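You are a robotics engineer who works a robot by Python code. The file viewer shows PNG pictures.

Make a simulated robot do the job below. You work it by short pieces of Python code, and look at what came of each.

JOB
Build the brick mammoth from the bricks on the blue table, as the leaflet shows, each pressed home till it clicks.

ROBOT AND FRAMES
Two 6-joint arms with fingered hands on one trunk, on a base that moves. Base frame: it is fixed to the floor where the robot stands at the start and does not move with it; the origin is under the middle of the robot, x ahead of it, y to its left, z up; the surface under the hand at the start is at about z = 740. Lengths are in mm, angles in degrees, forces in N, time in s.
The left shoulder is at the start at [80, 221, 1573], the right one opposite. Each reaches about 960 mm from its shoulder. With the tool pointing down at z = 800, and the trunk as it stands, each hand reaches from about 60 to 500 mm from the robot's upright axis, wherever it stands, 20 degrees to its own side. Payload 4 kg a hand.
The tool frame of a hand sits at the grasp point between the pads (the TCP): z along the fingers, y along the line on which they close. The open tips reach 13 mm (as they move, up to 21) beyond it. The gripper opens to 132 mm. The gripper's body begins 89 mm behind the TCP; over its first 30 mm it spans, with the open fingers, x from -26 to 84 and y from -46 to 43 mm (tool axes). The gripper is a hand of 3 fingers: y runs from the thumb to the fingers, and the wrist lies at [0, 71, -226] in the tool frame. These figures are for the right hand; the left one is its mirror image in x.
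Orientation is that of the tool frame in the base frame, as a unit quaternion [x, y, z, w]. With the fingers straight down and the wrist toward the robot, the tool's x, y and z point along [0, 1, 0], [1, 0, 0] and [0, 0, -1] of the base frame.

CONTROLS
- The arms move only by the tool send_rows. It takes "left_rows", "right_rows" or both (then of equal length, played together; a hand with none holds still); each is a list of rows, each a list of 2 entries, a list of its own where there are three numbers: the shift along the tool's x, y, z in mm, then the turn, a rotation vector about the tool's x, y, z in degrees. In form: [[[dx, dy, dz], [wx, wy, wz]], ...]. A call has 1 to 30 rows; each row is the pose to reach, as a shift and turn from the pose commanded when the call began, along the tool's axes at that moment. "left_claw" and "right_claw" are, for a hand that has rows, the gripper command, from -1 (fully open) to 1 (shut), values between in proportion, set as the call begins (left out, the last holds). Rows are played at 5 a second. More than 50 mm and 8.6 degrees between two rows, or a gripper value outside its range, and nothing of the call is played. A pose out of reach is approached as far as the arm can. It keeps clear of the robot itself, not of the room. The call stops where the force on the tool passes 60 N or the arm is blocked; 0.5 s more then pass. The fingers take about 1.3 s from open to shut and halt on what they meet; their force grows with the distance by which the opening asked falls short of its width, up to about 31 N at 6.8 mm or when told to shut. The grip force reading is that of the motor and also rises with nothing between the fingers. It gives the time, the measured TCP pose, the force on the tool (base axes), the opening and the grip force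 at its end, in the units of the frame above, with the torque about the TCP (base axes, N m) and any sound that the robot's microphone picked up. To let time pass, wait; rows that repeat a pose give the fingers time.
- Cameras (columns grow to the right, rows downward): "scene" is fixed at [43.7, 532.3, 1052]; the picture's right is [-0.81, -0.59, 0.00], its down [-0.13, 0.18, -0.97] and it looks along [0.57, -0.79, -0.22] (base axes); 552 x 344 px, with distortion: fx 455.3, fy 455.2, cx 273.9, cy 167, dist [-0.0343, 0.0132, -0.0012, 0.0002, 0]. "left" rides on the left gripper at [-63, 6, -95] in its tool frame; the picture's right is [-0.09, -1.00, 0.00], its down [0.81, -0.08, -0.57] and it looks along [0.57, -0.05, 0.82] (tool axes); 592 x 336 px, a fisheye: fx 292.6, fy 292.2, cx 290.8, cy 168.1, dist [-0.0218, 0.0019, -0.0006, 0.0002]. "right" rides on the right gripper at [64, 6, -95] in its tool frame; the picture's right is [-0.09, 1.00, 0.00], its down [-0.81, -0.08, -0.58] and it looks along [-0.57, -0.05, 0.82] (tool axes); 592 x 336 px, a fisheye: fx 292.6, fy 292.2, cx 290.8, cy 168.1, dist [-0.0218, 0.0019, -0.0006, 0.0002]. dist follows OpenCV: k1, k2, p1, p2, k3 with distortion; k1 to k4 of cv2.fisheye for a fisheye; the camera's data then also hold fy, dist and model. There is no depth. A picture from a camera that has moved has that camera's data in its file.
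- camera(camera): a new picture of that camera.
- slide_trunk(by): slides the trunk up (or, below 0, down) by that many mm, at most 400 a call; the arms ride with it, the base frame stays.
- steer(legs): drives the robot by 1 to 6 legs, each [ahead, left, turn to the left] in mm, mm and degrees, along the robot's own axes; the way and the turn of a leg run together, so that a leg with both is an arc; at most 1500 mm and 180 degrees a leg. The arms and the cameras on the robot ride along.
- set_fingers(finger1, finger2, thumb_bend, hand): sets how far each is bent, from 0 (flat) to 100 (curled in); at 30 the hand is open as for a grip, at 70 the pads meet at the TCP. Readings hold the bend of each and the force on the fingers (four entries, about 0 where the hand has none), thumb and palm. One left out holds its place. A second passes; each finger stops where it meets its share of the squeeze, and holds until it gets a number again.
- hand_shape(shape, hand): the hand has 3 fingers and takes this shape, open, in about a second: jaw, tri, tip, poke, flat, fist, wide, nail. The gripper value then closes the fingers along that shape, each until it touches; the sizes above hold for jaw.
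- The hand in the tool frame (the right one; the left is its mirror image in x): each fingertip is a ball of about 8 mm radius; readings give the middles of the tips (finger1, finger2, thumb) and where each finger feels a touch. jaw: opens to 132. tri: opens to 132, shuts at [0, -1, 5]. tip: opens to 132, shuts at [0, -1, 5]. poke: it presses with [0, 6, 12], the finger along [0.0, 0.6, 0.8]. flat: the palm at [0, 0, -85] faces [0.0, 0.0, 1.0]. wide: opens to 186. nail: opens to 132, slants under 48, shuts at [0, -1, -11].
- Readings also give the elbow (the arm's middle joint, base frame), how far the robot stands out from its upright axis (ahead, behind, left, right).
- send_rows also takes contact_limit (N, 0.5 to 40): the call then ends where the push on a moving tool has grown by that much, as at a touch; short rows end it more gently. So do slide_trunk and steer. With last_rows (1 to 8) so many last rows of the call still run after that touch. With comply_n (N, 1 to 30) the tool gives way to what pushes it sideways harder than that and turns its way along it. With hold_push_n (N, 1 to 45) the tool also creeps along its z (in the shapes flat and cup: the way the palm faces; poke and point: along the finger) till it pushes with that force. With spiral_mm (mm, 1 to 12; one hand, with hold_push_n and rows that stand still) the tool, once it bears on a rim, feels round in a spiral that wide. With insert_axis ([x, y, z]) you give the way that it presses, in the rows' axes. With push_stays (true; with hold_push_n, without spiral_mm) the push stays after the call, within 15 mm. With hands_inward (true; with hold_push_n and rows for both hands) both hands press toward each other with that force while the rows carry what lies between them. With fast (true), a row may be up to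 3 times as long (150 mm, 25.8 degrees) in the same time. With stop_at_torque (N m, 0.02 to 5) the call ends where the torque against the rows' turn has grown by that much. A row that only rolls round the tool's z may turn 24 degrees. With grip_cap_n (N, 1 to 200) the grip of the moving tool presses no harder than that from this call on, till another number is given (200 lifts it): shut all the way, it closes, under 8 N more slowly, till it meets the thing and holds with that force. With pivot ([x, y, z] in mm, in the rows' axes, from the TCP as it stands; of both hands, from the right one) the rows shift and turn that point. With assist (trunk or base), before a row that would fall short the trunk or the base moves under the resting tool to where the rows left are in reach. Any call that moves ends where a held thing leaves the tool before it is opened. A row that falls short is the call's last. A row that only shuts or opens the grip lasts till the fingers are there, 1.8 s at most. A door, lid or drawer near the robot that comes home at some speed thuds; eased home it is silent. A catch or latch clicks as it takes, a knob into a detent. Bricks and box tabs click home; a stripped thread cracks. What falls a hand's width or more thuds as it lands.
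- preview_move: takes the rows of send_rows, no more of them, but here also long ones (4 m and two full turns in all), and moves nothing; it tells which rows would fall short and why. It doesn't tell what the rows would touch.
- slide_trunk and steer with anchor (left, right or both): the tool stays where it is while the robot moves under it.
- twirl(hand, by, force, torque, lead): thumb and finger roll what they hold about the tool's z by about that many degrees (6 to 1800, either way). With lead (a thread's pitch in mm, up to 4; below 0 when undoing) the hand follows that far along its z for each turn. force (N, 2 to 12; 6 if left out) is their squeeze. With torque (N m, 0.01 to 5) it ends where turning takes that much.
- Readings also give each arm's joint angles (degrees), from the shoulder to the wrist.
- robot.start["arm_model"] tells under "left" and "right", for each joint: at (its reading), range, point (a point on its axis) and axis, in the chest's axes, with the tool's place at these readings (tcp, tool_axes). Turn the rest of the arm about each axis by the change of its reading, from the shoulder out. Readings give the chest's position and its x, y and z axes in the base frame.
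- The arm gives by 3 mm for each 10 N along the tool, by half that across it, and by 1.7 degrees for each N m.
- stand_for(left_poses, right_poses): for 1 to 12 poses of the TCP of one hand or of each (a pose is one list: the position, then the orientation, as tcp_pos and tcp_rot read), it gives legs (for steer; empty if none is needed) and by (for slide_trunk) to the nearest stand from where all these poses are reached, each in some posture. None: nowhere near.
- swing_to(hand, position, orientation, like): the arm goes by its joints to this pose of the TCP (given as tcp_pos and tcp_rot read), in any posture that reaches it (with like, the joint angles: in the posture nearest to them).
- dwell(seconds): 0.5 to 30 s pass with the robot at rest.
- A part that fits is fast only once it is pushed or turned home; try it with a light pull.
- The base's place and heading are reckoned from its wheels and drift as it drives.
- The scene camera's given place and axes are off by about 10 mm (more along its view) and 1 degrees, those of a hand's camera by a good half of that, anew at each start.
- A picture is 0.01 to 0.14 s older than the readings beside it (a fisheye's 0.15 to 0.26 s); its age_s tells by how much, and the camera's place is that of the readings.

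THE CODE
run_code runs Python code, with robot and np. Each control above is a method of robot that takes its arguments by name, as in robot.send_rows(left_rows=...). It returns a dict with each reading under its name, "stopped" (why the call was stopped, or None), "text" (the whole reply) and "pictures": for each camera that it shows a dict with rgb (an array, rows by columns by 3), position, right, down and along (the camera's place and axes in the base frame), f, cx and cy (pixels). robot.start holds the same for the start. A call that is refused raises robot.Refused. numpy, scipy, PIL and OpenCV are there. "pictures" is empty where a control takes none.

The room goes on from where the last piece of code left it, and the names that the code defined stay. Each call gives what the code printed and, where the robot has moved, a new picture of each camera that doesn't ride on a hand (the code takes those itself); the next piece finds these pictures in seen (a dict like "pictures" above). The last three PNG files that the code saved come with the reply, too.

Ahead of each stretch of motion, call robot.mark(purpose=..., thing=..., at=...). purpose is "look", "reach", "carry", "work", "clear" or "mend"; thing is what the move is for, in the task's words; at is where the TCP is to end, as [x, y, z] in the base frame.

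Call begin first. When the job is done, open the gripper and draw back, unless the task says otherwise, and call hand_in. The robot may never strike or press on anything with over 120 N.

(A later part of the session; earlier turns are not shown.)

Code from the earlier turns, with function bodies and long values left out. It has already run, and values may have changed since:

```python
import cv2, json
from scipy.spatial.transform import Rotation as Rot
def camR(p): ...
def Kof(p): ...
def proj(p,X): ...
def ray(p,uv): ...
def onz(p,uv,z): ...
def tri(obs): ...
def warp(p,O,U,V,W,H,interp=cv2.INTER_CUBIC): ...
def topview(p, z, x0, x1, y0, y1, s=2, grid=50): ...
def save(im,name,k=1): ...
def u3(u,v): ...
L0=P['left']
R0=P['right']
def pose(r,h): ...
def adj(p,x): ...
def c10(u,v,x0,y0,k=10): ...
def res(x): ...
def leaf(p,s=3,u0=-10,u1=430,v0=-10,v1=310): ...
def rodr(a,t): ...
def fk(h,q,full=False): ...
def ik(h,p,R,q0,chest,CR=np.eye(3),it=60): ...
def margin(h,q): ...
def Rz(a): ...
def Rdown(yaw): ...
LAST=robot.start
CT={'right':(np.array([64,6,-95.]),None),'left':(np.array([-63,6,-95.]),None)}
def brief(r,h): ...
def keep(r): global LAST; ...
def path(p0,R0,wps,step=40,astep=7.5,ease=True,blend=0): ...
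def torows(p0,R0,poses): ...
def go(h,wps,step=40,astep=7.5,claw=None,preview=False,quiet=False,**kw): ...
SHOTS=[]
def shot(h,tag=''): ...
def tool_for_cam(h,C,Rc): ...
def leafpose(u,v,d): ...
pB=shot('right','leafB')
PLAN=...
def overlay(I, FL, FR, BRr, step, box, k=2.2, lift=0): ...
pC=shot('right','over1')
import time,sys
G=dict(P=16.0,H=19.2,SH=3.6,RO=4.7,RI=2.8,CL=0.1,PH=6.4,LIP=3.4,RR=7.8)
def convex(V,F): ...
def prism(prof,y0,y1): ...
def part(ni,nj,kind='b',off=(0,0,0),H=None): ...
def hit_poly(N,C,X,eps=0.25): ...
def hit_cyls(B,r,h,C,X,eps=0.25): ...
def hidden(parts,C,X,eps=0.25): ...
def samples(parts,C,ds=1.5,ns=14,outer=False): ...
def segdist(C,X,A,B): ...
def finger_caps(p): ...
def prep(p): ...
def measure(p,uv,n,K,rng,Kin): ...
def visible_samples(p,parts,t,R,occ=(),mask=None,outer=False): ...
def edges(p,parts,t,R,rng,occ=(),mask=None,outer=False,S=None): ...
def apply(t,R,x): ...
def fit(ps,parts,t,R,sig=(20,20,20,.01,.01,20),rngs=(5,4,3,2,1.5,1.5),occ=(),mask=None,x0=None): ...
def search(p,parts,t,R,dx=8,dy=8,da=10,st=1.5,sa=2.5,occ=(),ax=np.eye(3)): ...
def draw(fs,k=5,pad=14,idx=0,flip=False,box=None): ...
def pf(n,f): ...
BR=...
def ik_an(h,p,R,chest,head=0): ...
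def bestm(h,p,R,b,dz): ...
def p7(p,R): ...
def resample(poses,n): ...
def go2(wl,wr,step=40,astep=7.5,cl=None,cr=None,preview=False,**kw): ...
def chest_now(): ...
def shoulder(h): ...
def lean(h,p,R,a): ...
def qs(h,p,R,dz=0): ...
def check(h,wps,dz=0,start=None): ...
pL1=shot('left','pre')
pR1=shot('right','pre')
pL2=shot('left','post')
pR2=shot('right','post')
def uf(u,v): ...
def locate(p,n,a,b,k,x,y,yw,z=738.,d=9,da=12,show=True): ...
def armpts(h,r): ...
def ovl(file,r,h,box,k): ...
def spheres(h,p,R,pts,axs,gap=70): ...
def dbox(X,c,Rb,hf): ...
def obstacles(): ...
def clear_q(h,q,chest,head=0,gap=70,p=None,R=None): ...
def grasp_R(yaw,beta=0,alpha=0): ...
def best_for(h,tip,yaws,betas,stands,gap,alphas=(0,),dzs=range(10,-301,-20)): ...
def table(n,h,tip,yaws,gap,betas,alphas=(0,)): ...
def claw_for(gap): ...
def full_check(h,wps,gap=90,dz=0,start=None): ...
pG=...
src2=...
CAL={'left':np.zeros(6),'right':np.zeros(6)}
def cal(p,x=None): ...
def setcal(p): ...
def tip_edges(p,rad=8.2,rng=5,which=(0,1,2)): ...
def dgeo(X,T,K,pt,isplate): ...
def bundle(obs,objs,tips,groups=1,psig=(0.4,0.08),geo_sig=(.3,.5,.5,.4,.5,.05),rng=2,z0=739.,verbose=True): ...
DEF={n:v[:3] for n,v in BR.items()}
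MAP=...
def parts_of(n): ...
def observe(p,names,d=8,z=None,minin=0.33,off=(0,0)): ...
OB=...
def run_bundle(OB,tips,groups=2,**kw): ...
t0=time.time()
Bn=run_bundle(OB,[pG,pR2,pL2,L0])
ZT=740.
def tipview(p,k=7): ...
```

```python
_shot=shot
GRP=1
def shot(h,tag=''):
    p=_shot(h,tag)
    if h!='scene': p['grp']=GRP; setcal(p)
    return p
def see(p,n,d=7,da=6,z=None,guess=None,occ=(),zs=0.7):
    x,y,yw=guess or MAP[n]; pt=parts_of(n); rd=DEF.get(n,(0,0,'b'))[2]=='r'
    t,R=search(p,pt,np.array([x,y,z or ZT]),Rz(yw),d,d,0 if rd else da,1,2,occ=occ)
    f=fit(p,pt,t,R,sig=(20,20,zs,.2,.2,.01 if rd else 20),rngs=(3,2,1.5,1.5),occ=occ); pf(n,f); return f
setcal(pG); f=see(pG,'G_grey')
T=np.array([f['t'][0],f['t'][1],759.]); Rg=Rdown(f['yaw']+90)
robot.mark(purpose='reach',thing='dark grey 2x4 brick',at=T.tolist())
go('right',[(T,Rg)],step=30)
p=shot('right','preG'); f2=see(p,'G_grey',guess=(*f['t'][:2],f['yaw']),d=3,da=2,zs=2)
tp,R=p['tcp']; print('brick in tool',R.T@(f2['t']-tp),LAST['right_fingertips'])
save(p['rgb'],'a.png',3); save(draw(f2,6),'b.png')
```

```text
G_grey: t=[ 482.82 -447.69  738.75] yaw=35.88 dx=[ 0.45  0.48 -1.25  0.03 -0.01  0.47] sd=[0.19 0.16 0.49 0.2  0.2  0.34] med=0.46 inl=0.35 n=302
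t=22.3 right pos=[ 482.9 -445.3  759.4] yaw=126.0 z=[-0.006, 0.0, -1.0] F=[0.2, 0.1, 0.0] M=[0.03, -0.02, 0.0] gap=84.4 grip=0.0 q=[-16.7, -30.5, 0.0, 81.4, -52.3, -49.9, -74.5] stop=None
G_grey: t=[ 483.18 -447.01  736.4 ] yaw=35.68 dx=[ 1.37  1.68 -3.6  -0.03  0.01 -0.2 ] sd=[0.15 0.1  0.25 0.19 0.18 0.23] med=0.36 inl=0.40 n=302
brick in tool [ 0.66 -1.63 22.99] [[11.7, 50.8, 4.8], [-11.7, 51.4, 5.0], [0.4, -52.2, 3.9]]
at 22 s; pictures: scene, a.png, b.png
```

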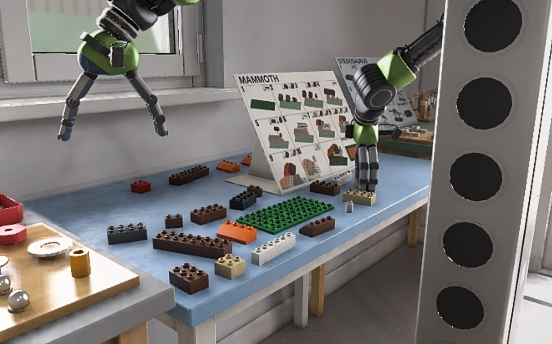

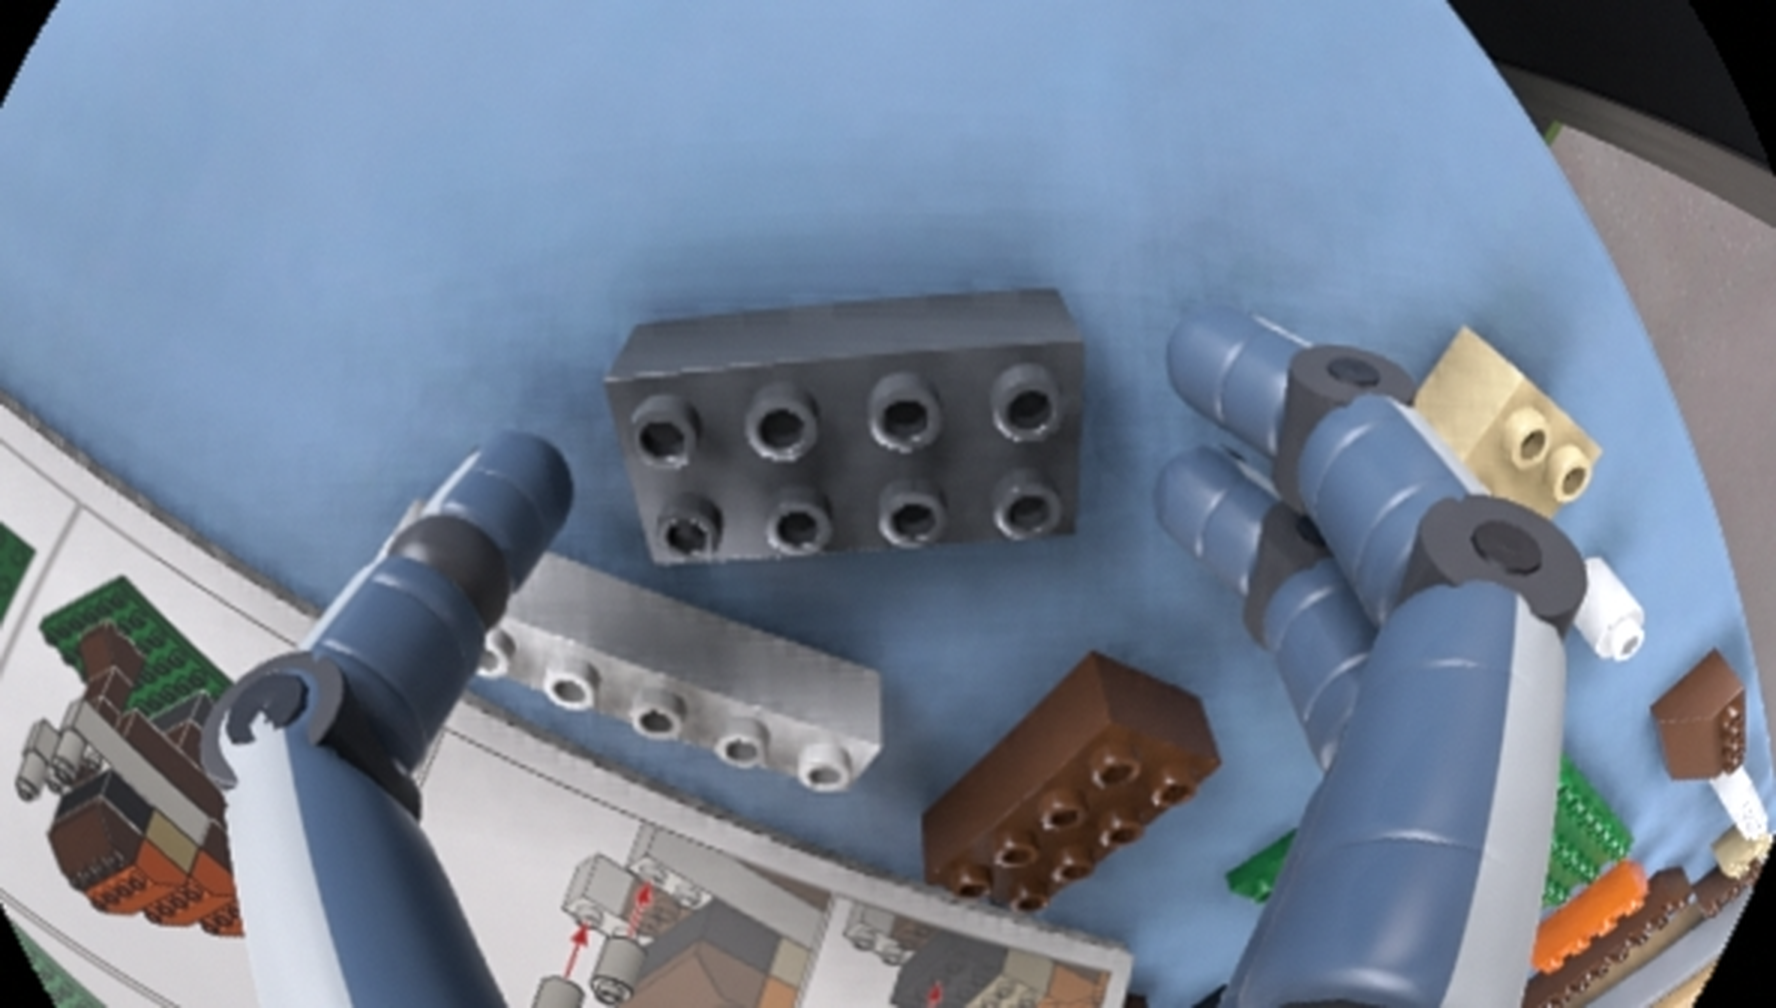

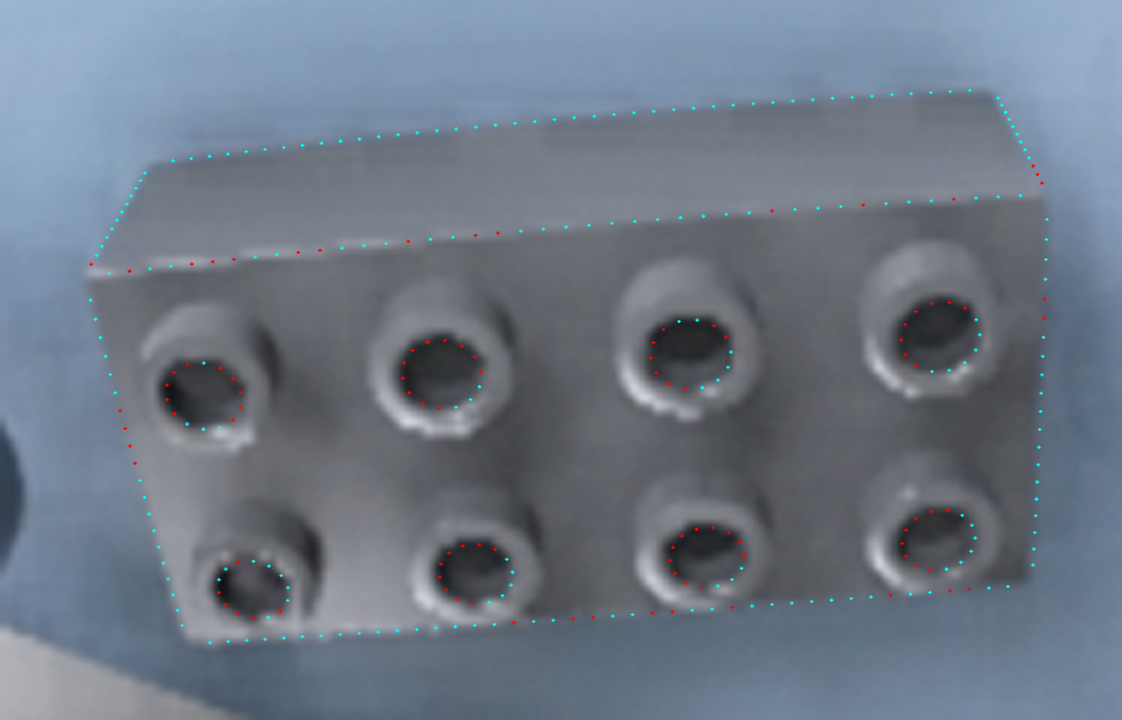

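```python
pG2=p
G.update(RI=2.8)
OB+=observe(pG2,['G_grey','H_wh','I_br24'],z=737,off=(0,-3),d=4)
Bn=run_bundle(OB,[],psig=(1.0,0.12))
```

```text
right preG G_grey [ 483.29 -447.04  736.26] 35.7 0.48 302
right preG H_wh [ 544.86 -459.2   736.3 ] -85.5 0.62 199
right preG I_br24 [ 539.36 -363.18  736.01] 90.6 0.56 307
left [ 1.7  -4.19  0.25 -0.22  0.36  0.09] [1.   1.4  1.62 0.13 0.14 0.13]
right [ 2.23  1.07 -3.5  -0.25 -0.44  0.04] [0.8  1.33 1.51 0.1  0.11 0.11]
geo CL,H,SH,RI,PH,P [-0.01 -0.1   0.08 -0.22 -0.12 -0.02] [0.04 0.11 0.09 0.03 0.31 0.03]
table 740.0035613479131 1.8089118729289893 tip r 8.2 med 0.2149864929818348
groups [-0.    0.   -0.    0.12 -2.64  0.19]
   right over1 [ 0.82 -0.85  1.17  0.03 -0.04  0.03]
   right start [ 0.6   0.16  0.67 -0.03  0.04  0.02]
   right leafB [-1.48 -0.83  0.23  0.03 -0.07 -0.08]
   right hovG [ 0.1   1.   -1.   -0.   -0.05  0.08]
   right post [-0.16 -0.52  0.47  0.04 -0.04 -0.03]
   right pre [ 0.56 -0.08  0.42  0.    0.08  0.01]
   left start [-0.11  0.1   0.73 -0.03 -0.03 -0.01]
   left post [ 0.36 -0.01 -0.17 -0.    0.04 -0.04]
   left pre [-0.14 -0.36 -0.54  0.02  0.01  0.06]
   right preG [-0.3   1.19 -2.18 -0.08  0.05 -0.02]
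numpy/_core/fromnumeric.py:3860: RuntimeWarning: Mean of empty slice.
  return _methods._mean(a, axis=axis, dtype=dtype,
numpy/_core/_methods.py:144: RuntimeWarning: invalid value encountered in scalar divide
  ret = ret.dtype.type(ret / rcount)
tips med [nan]
at 22 s; pictures: none, as the robot has not moved
```

```python
def rel(h,d,w=(0,0,0),n=1,claw=None,quiet=False,**kw):
    """shift d in base axes, turn w (base axes, degrees)"""
    p,R=pose(LAST,h); d=np.array(d,float); w=np.array(w,float)
    a={h+'_rows':[[(R.T@d*(k+1)/n).tolist(),(R.T@w*(k+1)/n).tolist()] for k in range(n)]}
    if claw is not None: a[h+'_claw']=claw
    r=keep(robot.send_rows(**a,**kw))
    if not quiet: brief(r,h)
    return r
def extra(r):
    L=[l for l in r['text'].split('\n') if not l.startswith(('left_','right_','t:','trunk','robot x','stands','chest'))]
    if L: print('   >',' | '.join(L))
def fingers(h): print('   tips',LAST[h+'_fingertips'],'bend',LAST[h+'_bend'],'ff',LAST[h+'_finger forces'])
tp,R=pose(LAST,'right')
rel('right',R@[0.5,-1.2,3.5])
r=rel('right',[0,0,0],claw=1); extra(r); fingers('right')
def inhand(p,n,g_t,g_R,sig=(3,3,3,3,3,4),d=3,da=4,mask=None):
    tp,R=p['tcp']; pt=parts_of(n); t=tp+R@g_t; Rb=R@g_R; rd=DEF[n][2]=='r'
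    if d: t,Rb=search(p,pt,t,Rb,d,d,0 if rd else da,0.75,1.5,ax=Rb)
    f=fit(p,pt,t,Rb,sig=sig,rngs=(4,3,2,1.5,1.5),mask=mask); f['gt']=R.T@(f['t']-tp); f['gR']=R.T@f['R']
    print(f"in hand {n}: t={f['gt']} tilt={np.degrees(f['R'][:2,2])} yaw={f['yaw']:.2f} sd={f['sd']} med={f['med']:.2f} inl={f['inl']:.2f} n={f['n']}"); return f
p=shot('right','gripG'); tp,R=p['tcp']
fh=inhand(p,'G_grey',np.array([0,0,19.5]),R.T@f2['R'])
save(p['rgb'],'a.png',3); save(draw(fh,6),'b.png')
```

```text
t=23.4 right pos=[ 482.  -446.7  755. ] yaw=126.0 z=[-0.006, 0.0, -1.0] F=[-0.4, -0.5, 0.8] M=[0.0, -0.01, -0.01] gap=84.4 grip=0.0 q=[-15.5, -30.1, 0.0, 80.3, -53.1, -48.7, -74.4] stop=None
t=25.1 right pos=[ 482.2 -446.8  754.7] yaw=126.0 z=[-0.006, 0.0, -1.0] F=[0.7, -0.1, 0.0] M=[-0.01, 0.0, -0.03] gap=57.5 grip=31.1 q=[-15.4, -30.1, 0.0, 80.2, -53.2, -48.6, -74.4] stop=None
   > right joints allow a turn about the tool's z of: [250.0, -20.0]
   tips [[11.6, 38.9, 5.6], [-12.5, 38.6, 5.2], [-0.2, -35.8, 3.3]] bend [52.0, 52.0, 52.0] ff [15.7, 15.8, 0.0, 0.0, 31.4, 0.0]
in hand G_grey: t=[ 0.42 -0.35 14.34] tilt=[-0.26  0.56] yaw=35.85 sd=[0.21 0.17 0.27 0.5  0.46 0.37] med=0.29 inl=0.47 n=265
at 25 s; pictures: scene, a.png, b.png
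```

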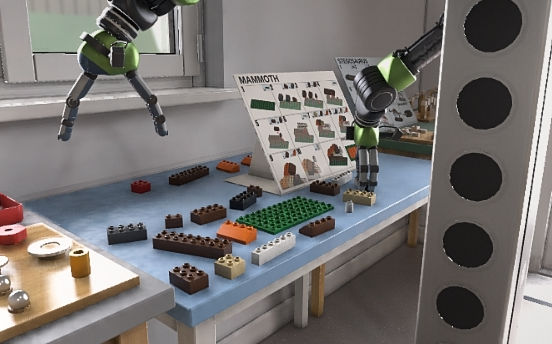

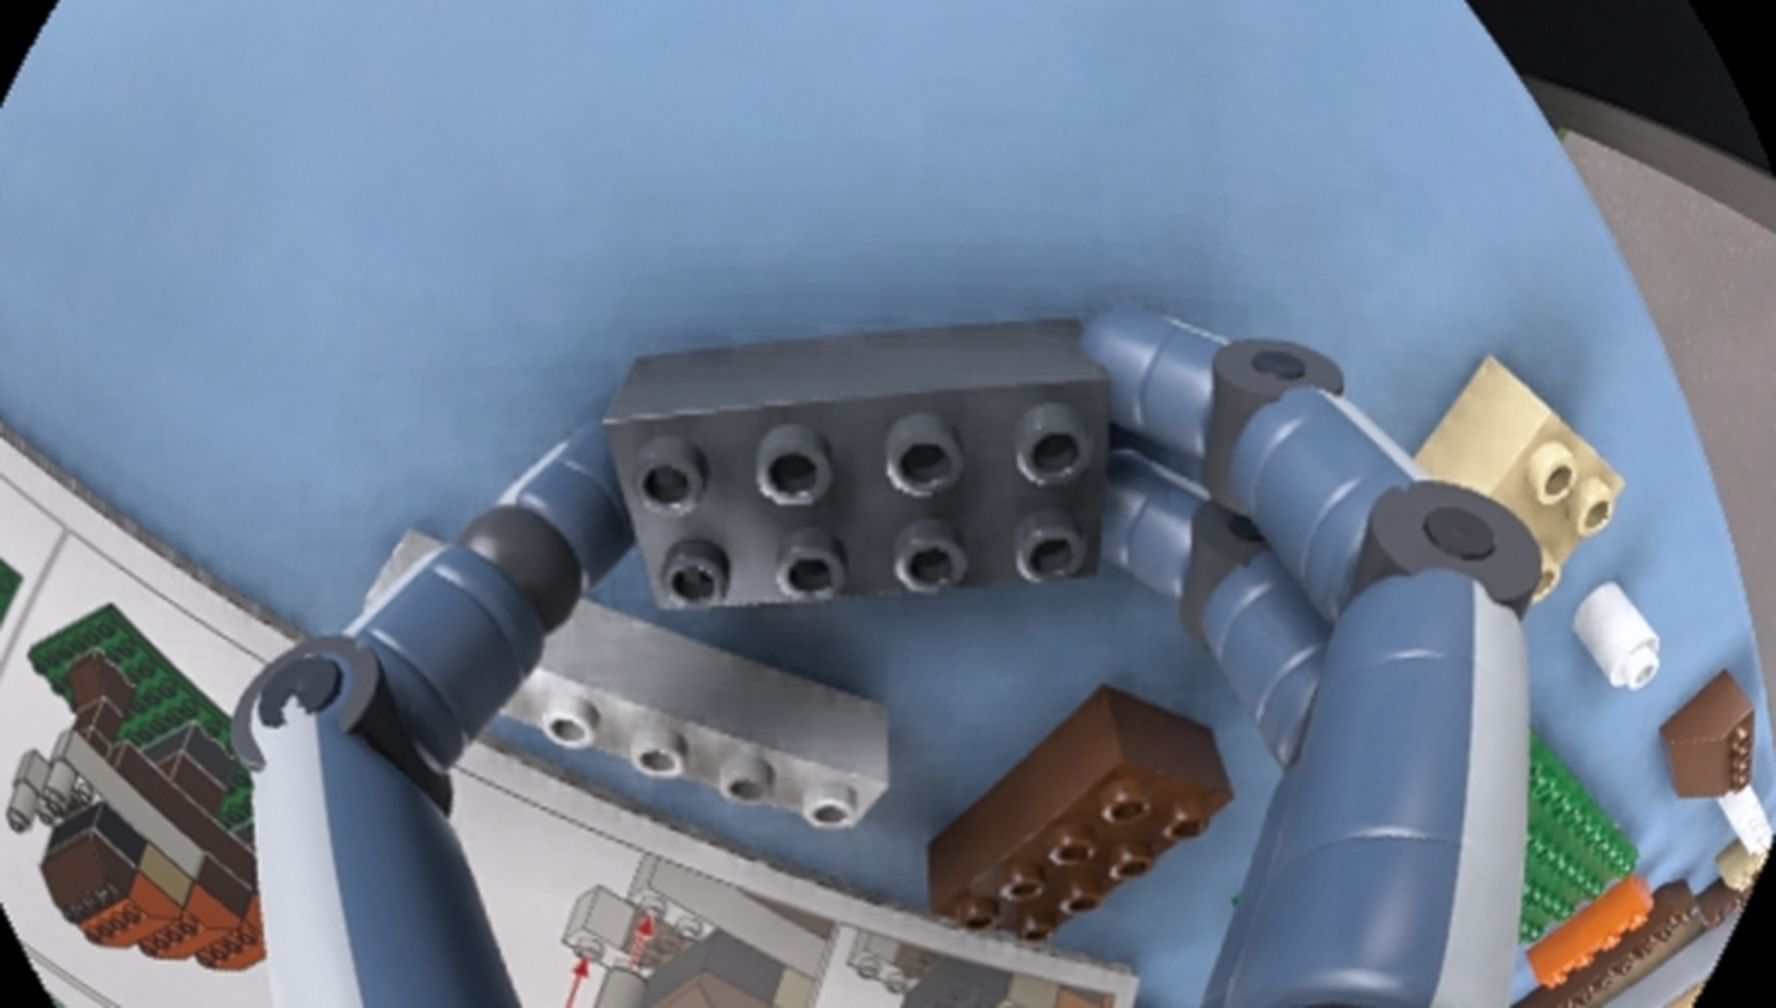

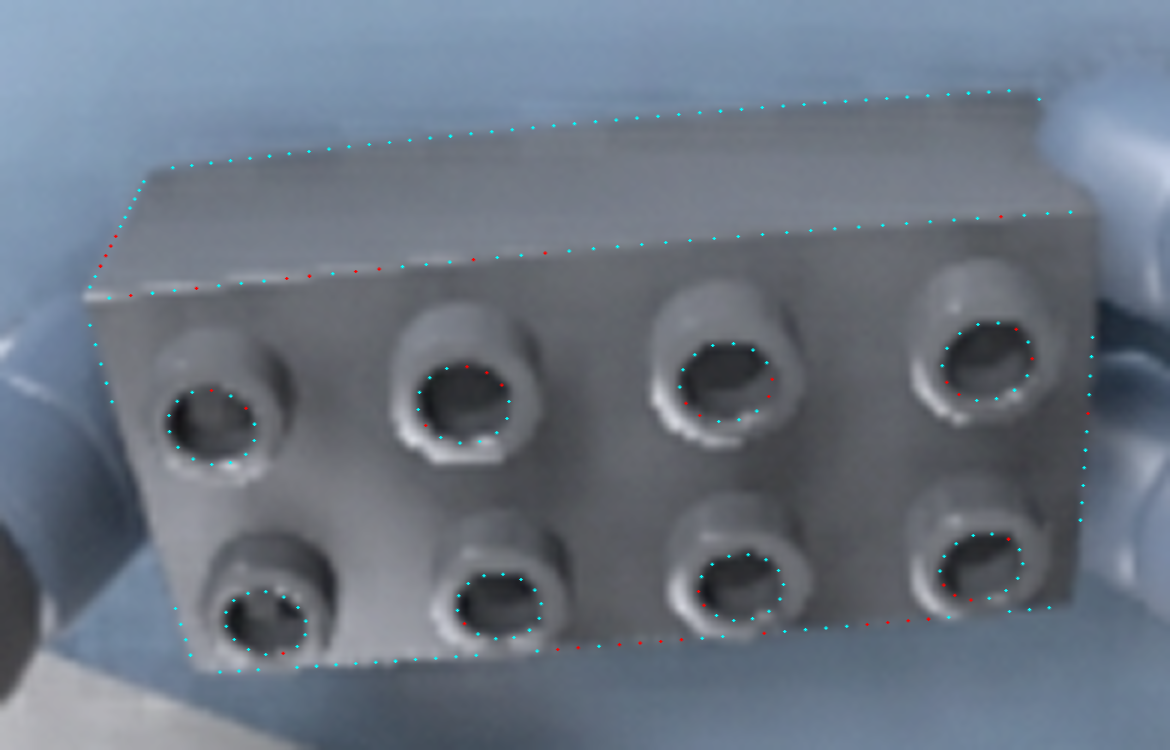

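```python
pG3=p
for q in (pG,pG2,pG3):
    print(q['tag'],q['tcp'][0])
    for n in ['H_wh','I_br24']:
        x,y,yw=MAP[n]; f=see(q,n,guess=(x+1,y-3,yw),d=3,da=0,z=736.5,zs=3)
print(fh['t'])
save(np.vstack([tipview(pG2),tipview(pG3)]),'a.png')
```

```text
hovG [ 482.3 -445.3  835. ]
H_wh: t=[ 544.61 -459.25  737.79] yaw=-85.27 dx=[-0.09  0.02  1.29  0.02 -0.04  0.31] sd=[0.32 0.14 0.49 0.2  0.19 0.24] med=0.15 inl=0.68 n=308
I_br24: t=[ 539.2 -363.2  736.9] yaw=90.90 dx=[-0.06 -0.27  0.4   0.01 -0.    0.35] sd=[0.39 0.4  0.64 0.19 0.19 0.34] med=0.16 inl=0.61 n=332
preG [ 482.9 -445.3  759.4]
H_wh: t=[ 544.91 -459.17  736.25] yaw=-85.46 dx=[ 0.2   0.1  -0.25 -0.02 -0.02  0.12] sd=[0.51 0.25 0.5  0.2  0.19 0.37] med=0.16 inl=0.62 n=199
I_br24: t=[ 539.36 -363.17  736.  ] yaw=90.60 dx=[ 0.09  0.76 -0.5  -0.01 -0.02  0.04] sd=[0.35 0.37 0.37 0.19 0.18 0.34] med=0.19 inl=0.56 n=307
gripG [ 482.2 -446.8  754.7]
H_wh: t=[ 543.68 -460.03  740.09] yaw=-85.60 dx=[-4.03 -1.76  3.59 -0.02 -0.02 -0.02] sd=[0.29 0.13 0.26 0.19 0.19 0.35] med=0.17 inl=0.65 n=197
I_br24: t=[ 538.56 -363.98  739.72] yaw=90.39 dx=[-3.71 -3.05  3.22 -0.01 -0.02 -0.17] sd=[0.44 0.41 0.4  0.19 0.18 0.35] med=0.20 inl=0.57 n=258
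[ 481.98 -447.33  740.36]
at 25 s; pictures: a.png
```

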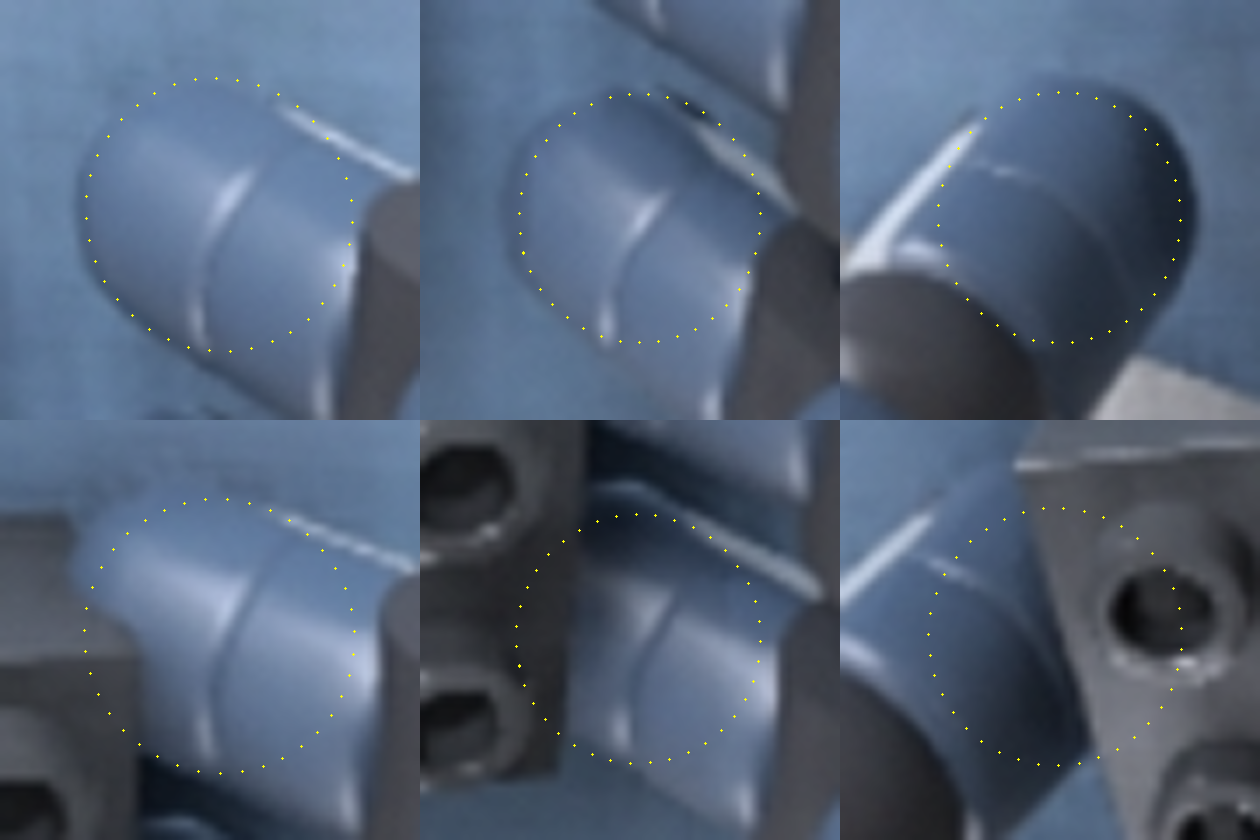

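```python
def shot(h,tag='',wait=0.7):
    time.sleep(wait)
    p=_shot(h,tag)
    if h!='scene':
        p['grp']=GRP; R=camR(p)@CT[h][1].T; tp,R0_=p['tcp']; 
        p['tcp_cam']=(p['position']-R@CT[h][0],R); d=np.linalg.norm(p['tcp_cam'][0]-tp)
        if d>0.8: print('   (tool moved since the reading by',p['tcp_cam'][0]-tp,')')
        setcal(p)
    return p
robot.mark(purpose='mend',thing='dark grey 2x4 brick',at=[482,-447,759])
rel('right',[0,0,0],claw=claw_for(72))
rel('right',[0,0,4.6])
r=rel('right',[0,0,0],claw=1); fingers('right')
p=shot('right','gripG2'); tp,R=p['tcp']
fh=inhand(p,'G_grey',np.array([0,0,19.]),fh['gR']); print(fh['t'])
save(draw(fh,6,pad=50),'b.png')
```

```text
t=26.5 right pos=[ 482.3 -446.8  754.8] yaw=126.0 z=[-0.006, 0.0, -1.0] F=[0.5, 0.1, 0.3] M=[-0.03, -0.01, -0.01] gap=73.4 grip=0.0 q=[-15.4, -30.1, 0.0, 80.2, -53.2, -48.6, -74.4] stop=None
t=27.1 right pos=[ 481.7 -447.2  759.2] yaw=126.0 z=[-0.006, 0.0, -1.0] F=[-0.5, 0.1, -0.1] M=[0.02, 0.04, 0.0] gap=73.6 grip=0.0 q=[-14.4, -30.5, 0.0, 81.2, -53.0, -48.4, -75.6] stop=None
t=28.3 right pos=[ 481.7 -447.3  759.3] yaw=126.0 z=[-0.006, 0.0, -1.0] F=[0.0, 0.5, -0.7] M=[0.01, 0.0, 0.0] gap=57.5 grip=31.1 q=[-14.4, -30.5, 0.0, 81.2, -53.0, -48.4, -75.6] stop=None
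   tips [[12.6, 37.2, 5.2], [-12.8, 37.6, 5.2], [0.0, -36.9, 3.1]] bend [52.0, 52.0, 52.0] ff [15.4, 15.5, 0.0, 0.1, 30.9, 0.0]
   (tool moved since the reading by [ 0.58 -1.41 -1.34] )
in hand G_grey: t=[-0.42 -1.09 19.24] tilt=[-0.29  0.4 ] yaw=35.94 sd=[0.24 0.18 0.3  0.53 0.49 0.38] med=0.27 inl=0.46 n=261
[ 482.56 -447.93  740.05]
at 28 s; pictures: scene, b.png
```

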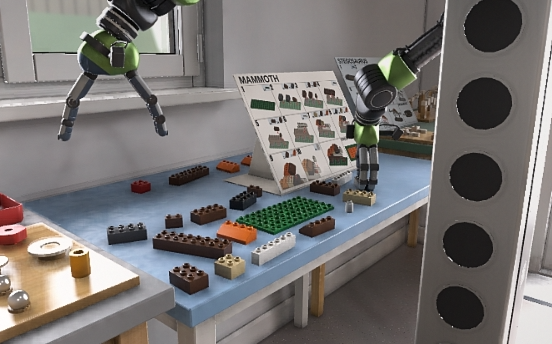

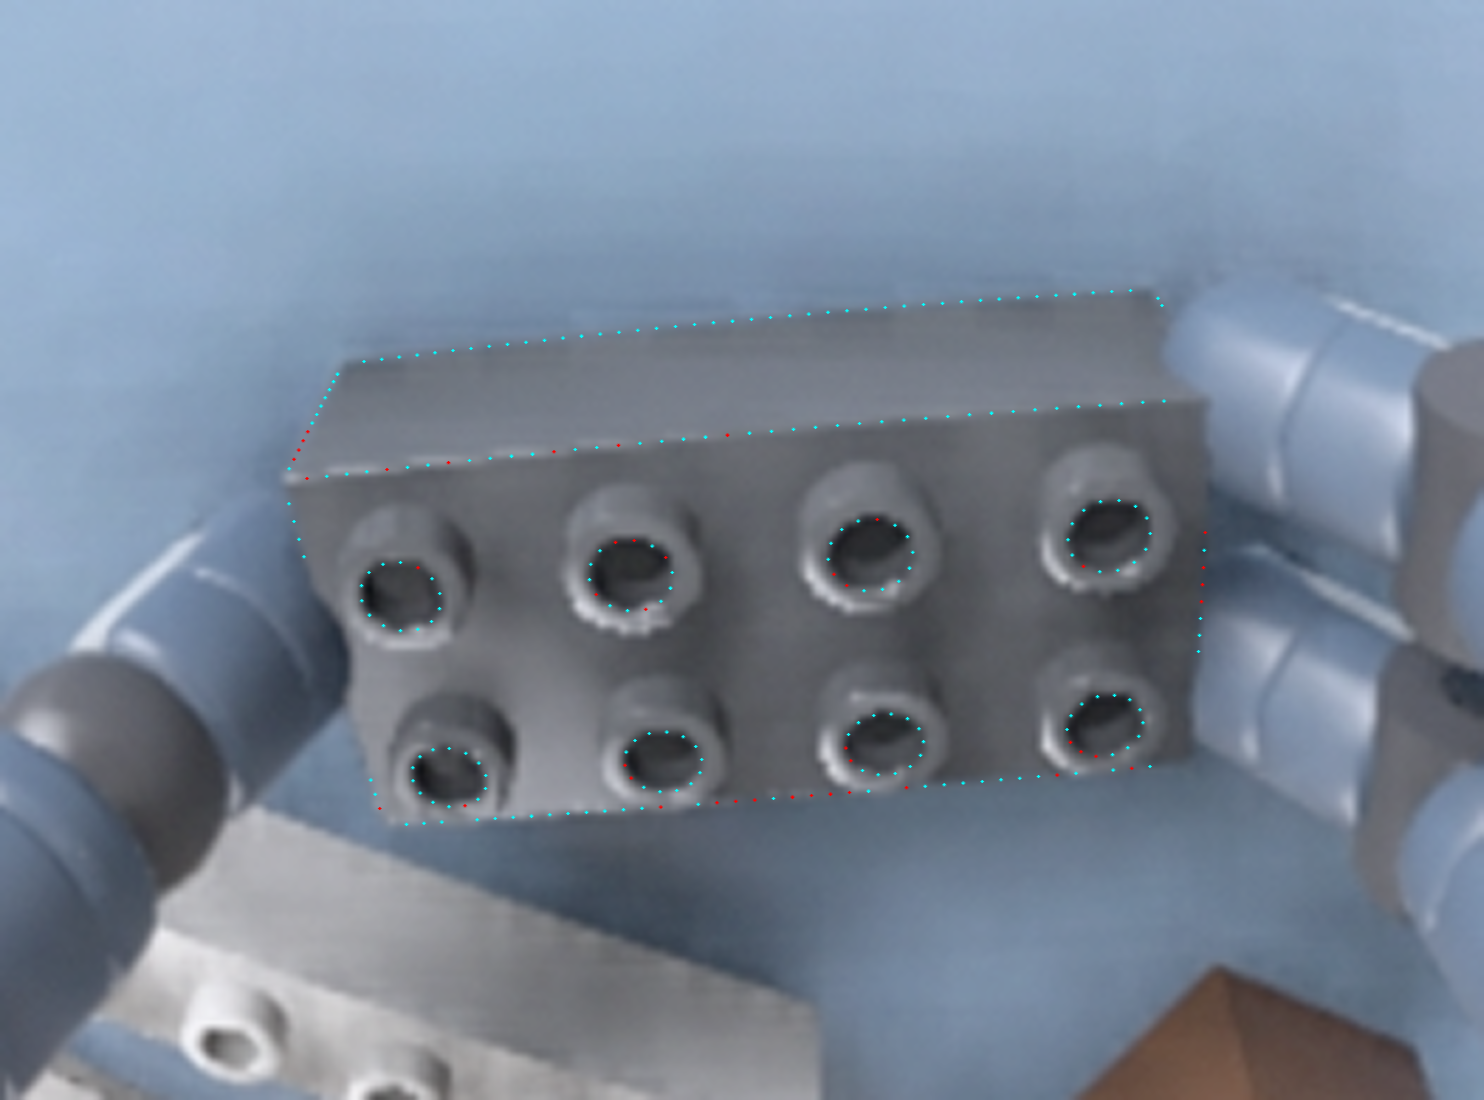

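```python
for q in SHOTS:
    if 'tcp' in q:
        tp,R=q['tcp']; raw=q.get('raw',q); print(q['h'],q['tag'],R.T@(raw['position']-tp),np.degrees(Rot.from_matrix((R@CT[q['h']][1]).T@camR(raw)).as_rotvec()),q['age_s'])
r=robot.camera(camera='right'); print(r.keys(), r['pictures']['right']['position'], SHOTS[-1]['raw']['position'])
```

```text
right leafA [ 63.85   5.84 -95.63] [ 0.08 -0.01  0.08] 0.236
right leafB [ 63.87   6.82 -94.7 ] [-0.16  0.02  0.02] 0.232
right over1 [ 62.41   6.03 -95.6 ] [-0.13  0.08 -0.2 ] 0.236
left pre [-63.1    4.13 -95.4 ] [-0.05  0.21 -0.48] 0.248
right pre [ 62.4    5.93 -95.45] [ 0.05 -0.08  0.09] 0.245
left post [-62.11   7.9  -95.82] [ 0.03  0.22 -0.28] 0.244
right post [ 64.     6.97 -95.93] [-0.05 -0.08 -0.04] 0.241
right hovG [ 62.64   4.93 -95.11] [ 0.07  0.08 -0.07] 0.239
right preG [ 62.91   5.79 -94.66] [ 0.18  0.09 -0.09] 0.241
right gripG [ 64.67   5.59 -95.45] [ 0.11  0.05 -0.06] 0.229
right gripG2 [ 64.61   4.8  -93.86] [ 0.06  0.14 -0.06] 0.234
dict_keys(['stopped', 'text', 'taken', 'pictures']) [ 427.2 -481.4  853.5] [ 427.2 -481.4  853.5]
at 28 s; pictures: none, as the robot has not moved
```

```python
CT['right']=(np.array([63.6,5.9,-95.2]),CT['right'][1]); CT['left']=(np.array([-63.2,6.0,-95.3]),CT['left'][1]@Rot.from_rotvec(np.radians([0,0.14,-0.25])).as_matrix())
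def fuse(p):
    """average the tool reading and the camera's own place"""
    h=p['h']; raw=p.get('raw',p); Rc=camR(raw)@CT[h][1].T; tc=raw['position']-Rc@CT[h][0]; tp,R=p['tcp']
    if np.linalg.norm(tc-tp)>3.5: print('   (tool moved since the reading by',tc-tp,')'); t,Rm=tc,Rc
    else: t=(tc+tp)/2; Rm=R@Rot.from_rotvec(0.5*Rot.from_matrix(R.T@Rc).as_rotvec()).as_matrix()
    p['tcp']=(t,Rm); C=Rm@CT[h][1]; p['raw']=dict(position=t+Rm@CT[h][0],right=C[:,0],down=C[:,1],along=C[:,2]); return setcal(p)
def shot(h,tag='',wait=0.7):
    time.sleep(wait); p=_shot(h,tag)
    if h!='scene': p['grp']=GRP; fuse(p)
    return p
PL={n:v for n,*v in PLAN}
def slot(n):
    c,i,j,a,b,l,k,s=PL[n]; return np.array([(i+a/2-6)*16,(j+b/2-3)*16,G['PH']+l*19.2])
def placed_part(n):
    c,i,j,a,b,l,k,s=PL[n]; return part(a,b,k,off=slot(n))
DONE=[]
def assembly(): return [part(12,6,H=G['PH'])]+[placed_part(n) for n in DONE]
PT=np.array([520.5,-182,740.]); PR=Rz(-95.2)
def tool_for(n,gt,gR,up=0,flip=False):
    Rb=PR@Rz(180 if flip else 0); R=Rb@gR.T; return PT+PR@slot(n)+[0,0,up]-R@gt,R
fh=inhand(fuse(p),'G_grey',np.array([0,0,19.]),fh['gR'],d=0)
T,R=tool_for('grey2',fh['gt'],fh['gR'],11,flip=True); print(T,np.degrees(np.arctan2(R[1,1],R[0,1])))
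p0,R0_=pose(LAST,'right')
W=[(p0+[0,3,35],None),(p0*0.6+T*0.4+[0,0,55],Rdown(146)),(T+[0,-15,30],R),(T,R)]
full_check('right',W)
r=go('right',W,preview=True)
```

```text
in hand G_grey: t=[-1.52 -0.29 17.83] tilt=[-0.27  0.39] yaw=35.90 sd=[0.26 0.18 0.31 0.55 0.51 0.4 ] med=0.27 inl=0.45 n=256
[ 520.32 -183.42  775.24] 174.96405832950921
right 34/65le 32/72le 33/71le 35/70le 37/65le 41/59le 43/53le 41/63le 40/80le 39/84le | last q [-67. -10.   0.  72. -45. -58. -84.]
10 every row is in reach
right fingertips at the last pose, as now bent (base frame): [[482.0, -193.0, 772.0], [485.0, -169.0, 772.0], [558.0, -188.0, 773.0]]
at 28 s; pictures: scene
```

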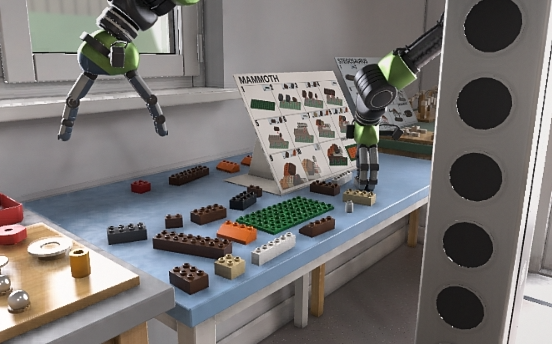

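```python
robot.mark(purpose='carry',thing='dark grey 2x4 brick',at=(T-[0,0,11]).tolist())
go('right',W)
def see_plate(p,occ=(),d=5,da=1,sig=(10,10,3,.4,.4,3),parts=None):
    parts=parts or assembly(); t,R=PT,PR
    if d: t,R=search(p,parts,PT,PR,d,d,da,1,1,occ=occ)
    f=fit(p,parts,t,R,sig=sig,rngs=(4,3,2,1.5,1.5),occ=occ); pf('plate',f); return f
def offset(fp,fb,n):
    """where the held brick is, in the plate's axes, from its place"""
    d=fp['R'].T@(fb['t']-fp['t'])-slot(n); Rr=fp['R'].T@fb['R']
    if Rr[0,0]<0: Rr=Rr@Rz(180)
    w=np.degrees(Rot.from_matrix(Rr).as_rotvec()); print('offset i,j,up',d,'turn',w); return d,w
p=shot('right','hov_grey2'); fb=inhand(p,'G_grey',fh['gt'],fh['gR'],d=0)
fp=see_plate(p,occ=[(fb['parts'],fb['t'],fb['R'])]); d,w=offset(fp,fb,'grey2')
save(draw([fp,fb],3,box=(0,0,592,336)),'a.png')
```

```text
t=31.0 right pos=[ 519.5 -183.9  777.7] yaw=175.0 z=[-0.013, -0.004, -1.0] F=[-0.1, -0.7, 0.0] M=[-0.02, 0.0, 0.0] gap=57.4 grip=30.8 q=[-69.0, -10.7, 0.0, 72.7, -45.4, -59.3, -82.6] stop=None
in hand G_grey: t=[-1.44 -0.1  17.61] tilt=[-0.52  0.11] yaw=84.54 sd=[0.19 0.17 0.26 0.37 0.54 0.34] med=0.25 inl=0.60 n=256
plate: t=[ 521.03 -181.47  739.39] yaw=-95.48 dx=[-0.47  0.53 -0.61  0.28  0.02 -0.28] sd=[0.05 0.08 0.13 0.09 0.16 0.05] med=0.20 inl=0.62 n=714
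offset i,j,up [ 1.31 -1.35 14.19] turn [ 0.57 -0.34  0.02]
at 31 s; pictures: scene, a.png
```

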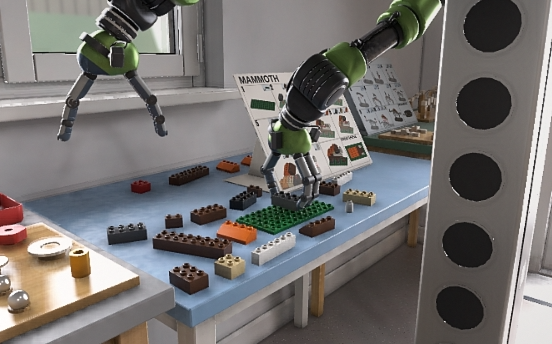

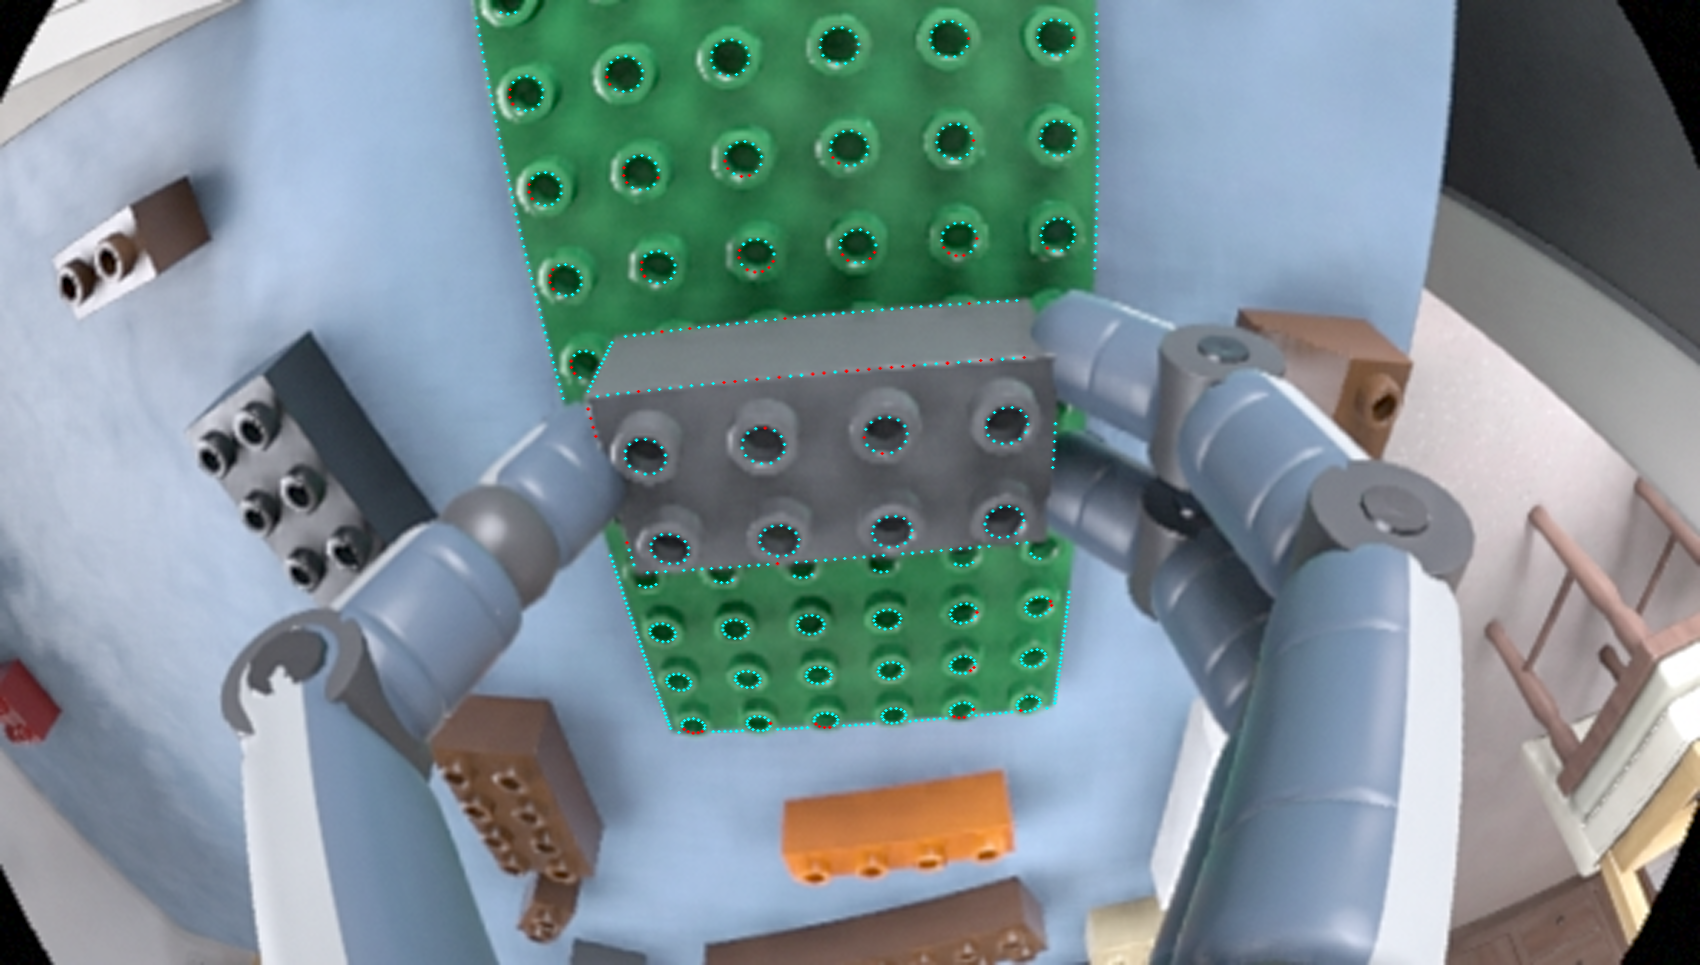

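```python
def correct(h,p,fp,fb,n,up,tilt=0.7,n_rows=1,bias=(0,0),**kw):
    d,w=offset(fp,fb,n); wv=-fp['R']@(w*[tilt,tilt,1]); dv=-fp['R']@(d-[bias[0],bias[1],up])
    tp,R=p['tcp']; r_=fb['t']-tp; dv=dv-(Rot.from_rotvec(np.radians(wv)).apply(r_)-r_)
    return rel(h,dv,wv,n=n_rows,**kw)
PT,PR=fp['t']*[1,1,0]+[0,0,740],Rz(fp['yaw'])
correct('right',p,fp,fb,'grey2',6.0,n_rows=2)
p=shot('right','low_grey2'); fb=inhand(p,'G_grey',fb['gt'],fb['gR'],d=0)
fp=see_plate(p,occ=[(fb['parts'],fb['t'],fb['R'])],d=0); d,w=offset(fp,fb,'grey2')
```

```text
offset i,j,up [ 1.31 -1.35 14.19] turn [ 0.57 -0.34  0.02]
t=31.8 right pos=[ 521.8 -181.2  768.5] yaw=175.0 z=[-0.02, 0.004, -1.0] F=[0.6, -0.8, 0.0] M=[-0.01, -0.01, -0.01] gap=57.4 grip=31.0 q=[-68.2, -9.7, 0.0, 70.1, -45.7, -57.3, -81.9] stop=None
in hand G_grey: t=[-1.47 -0.13 17.54] tilt=[-0.22 -0.54] yaw=84.43 sd=[0.18 0.17 0.25 0.37 0.51 0.33] med=0.26 inl=0.64 n=257
plate: t=[ 522.49 -179.99  738.56] yaw=-95.47 dx=[ 1.46  1.48 -1.44  0.28  0.05  0.  ] sd=[0.04 0.07 0.11 0.08 0.15 0.04] med=0.20 inl=0.64 n=766
offset i,j,up [ 0.35 -0.72  5.85] turn [ 0.24  0.29 -0.09]
at 32 s; pictures: scene
```

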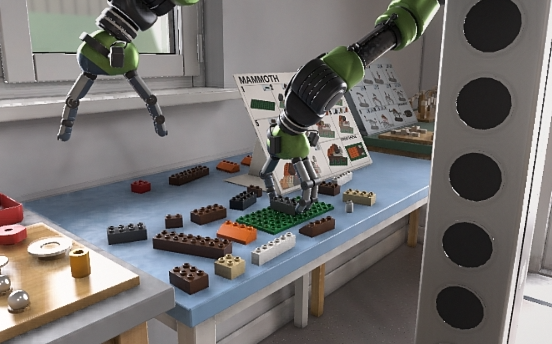

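```python
robot.mark(purpose='work',thing='dark grey 2x4 brick',at=(PT+PR@slot('grey2')+[0,0,17.6]).tolist())
def rows_base(h,ds):
    p,R=pose(LAST,h); return [[(R.T@np.array(d,float)).tolist(),[0,0,0]] for d in ds]
lat=-fp['R']@[d[0],d[1],0]
r=keep(robot.send_rows(right_rows=rows_base('right',[lat+[0,0,-z] for z in (0.5,2,3.5,5,6.5,8)]),contact_limit=6)); brief(r,'right'); extra(r); fingers('right')
def state(h,n,bn,fb,tag='',show=True):
    p=shot(h,tag); fb=inhand(p,bn,fb['gt'],fb['gR'],d=0)
    fp=see_plate(p,occ=[(fb['parts'],fb['t'],fb['R'])],d=0); d,w=offset(fp,fb,n)
    if show: save(draw([fp,fb],3,box=(100,0,492,336)),'a.png')
    return p,fp,fb,d,w
p,fp,fb,d,w=state('right','grey2','G_grey',fb)
```

```text
t=33.0 right pos=[ 525.4 -181.3  767.7] yaw=175.0 z=[-0.022, 0.004, -1.0] F=[-0.9, -0.5, 2.3] M=[-0.01, 0.04, 0.01] gap=57.5 grip=30.9 q=[-67.8, -9.5, 0.0, 69.9, -45.7, -57.0, -82.2] stop=stopped in row 4 (right hand): the force on the tool changed by as much as was asked; the commanded pose now lies on the row's line, as far along as the tool got
   > right joints allow a turn about the tool's z of: [290.0, -40.0] | stopped in row 4 (right hand): the force on the tool changed by as much as was asked; the commanded pose now lies on the row's line, as far along as the tool got
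   tips [[12.5, 37.5, 4.7], [-12.8, 37.6, 5.2], [-0.2, -35.9, 2.8]] bend [52.0, 52.0, 52.0] ff [15.6, 16.2, 0.1, 0.0, 31.7, 0.0]
in hand G_grey: t=[-1.38  0.04 17.34] tilt=[-0.1  -0.22] yaw=84.51 sd=[0.18 0.17 0.25 0.37 0.5  0.33] med=0.26 inl=0.62 n=256
plate: t=[ 523.9  -180.73  739.76] yaw=-95.51 dx=[ 2.88  0.74 -0.24  0.24 -0.06 -0.04] sd=[0.07 0.1  0.18 0.12 0.16 0.07] med=0.25 inl=0.49 n=759
offset i,j,up [-0.51  0.59  4.51] turn [ 0.04 -0.02  0.02]
at 33 s; pictures: scene, a.png
```

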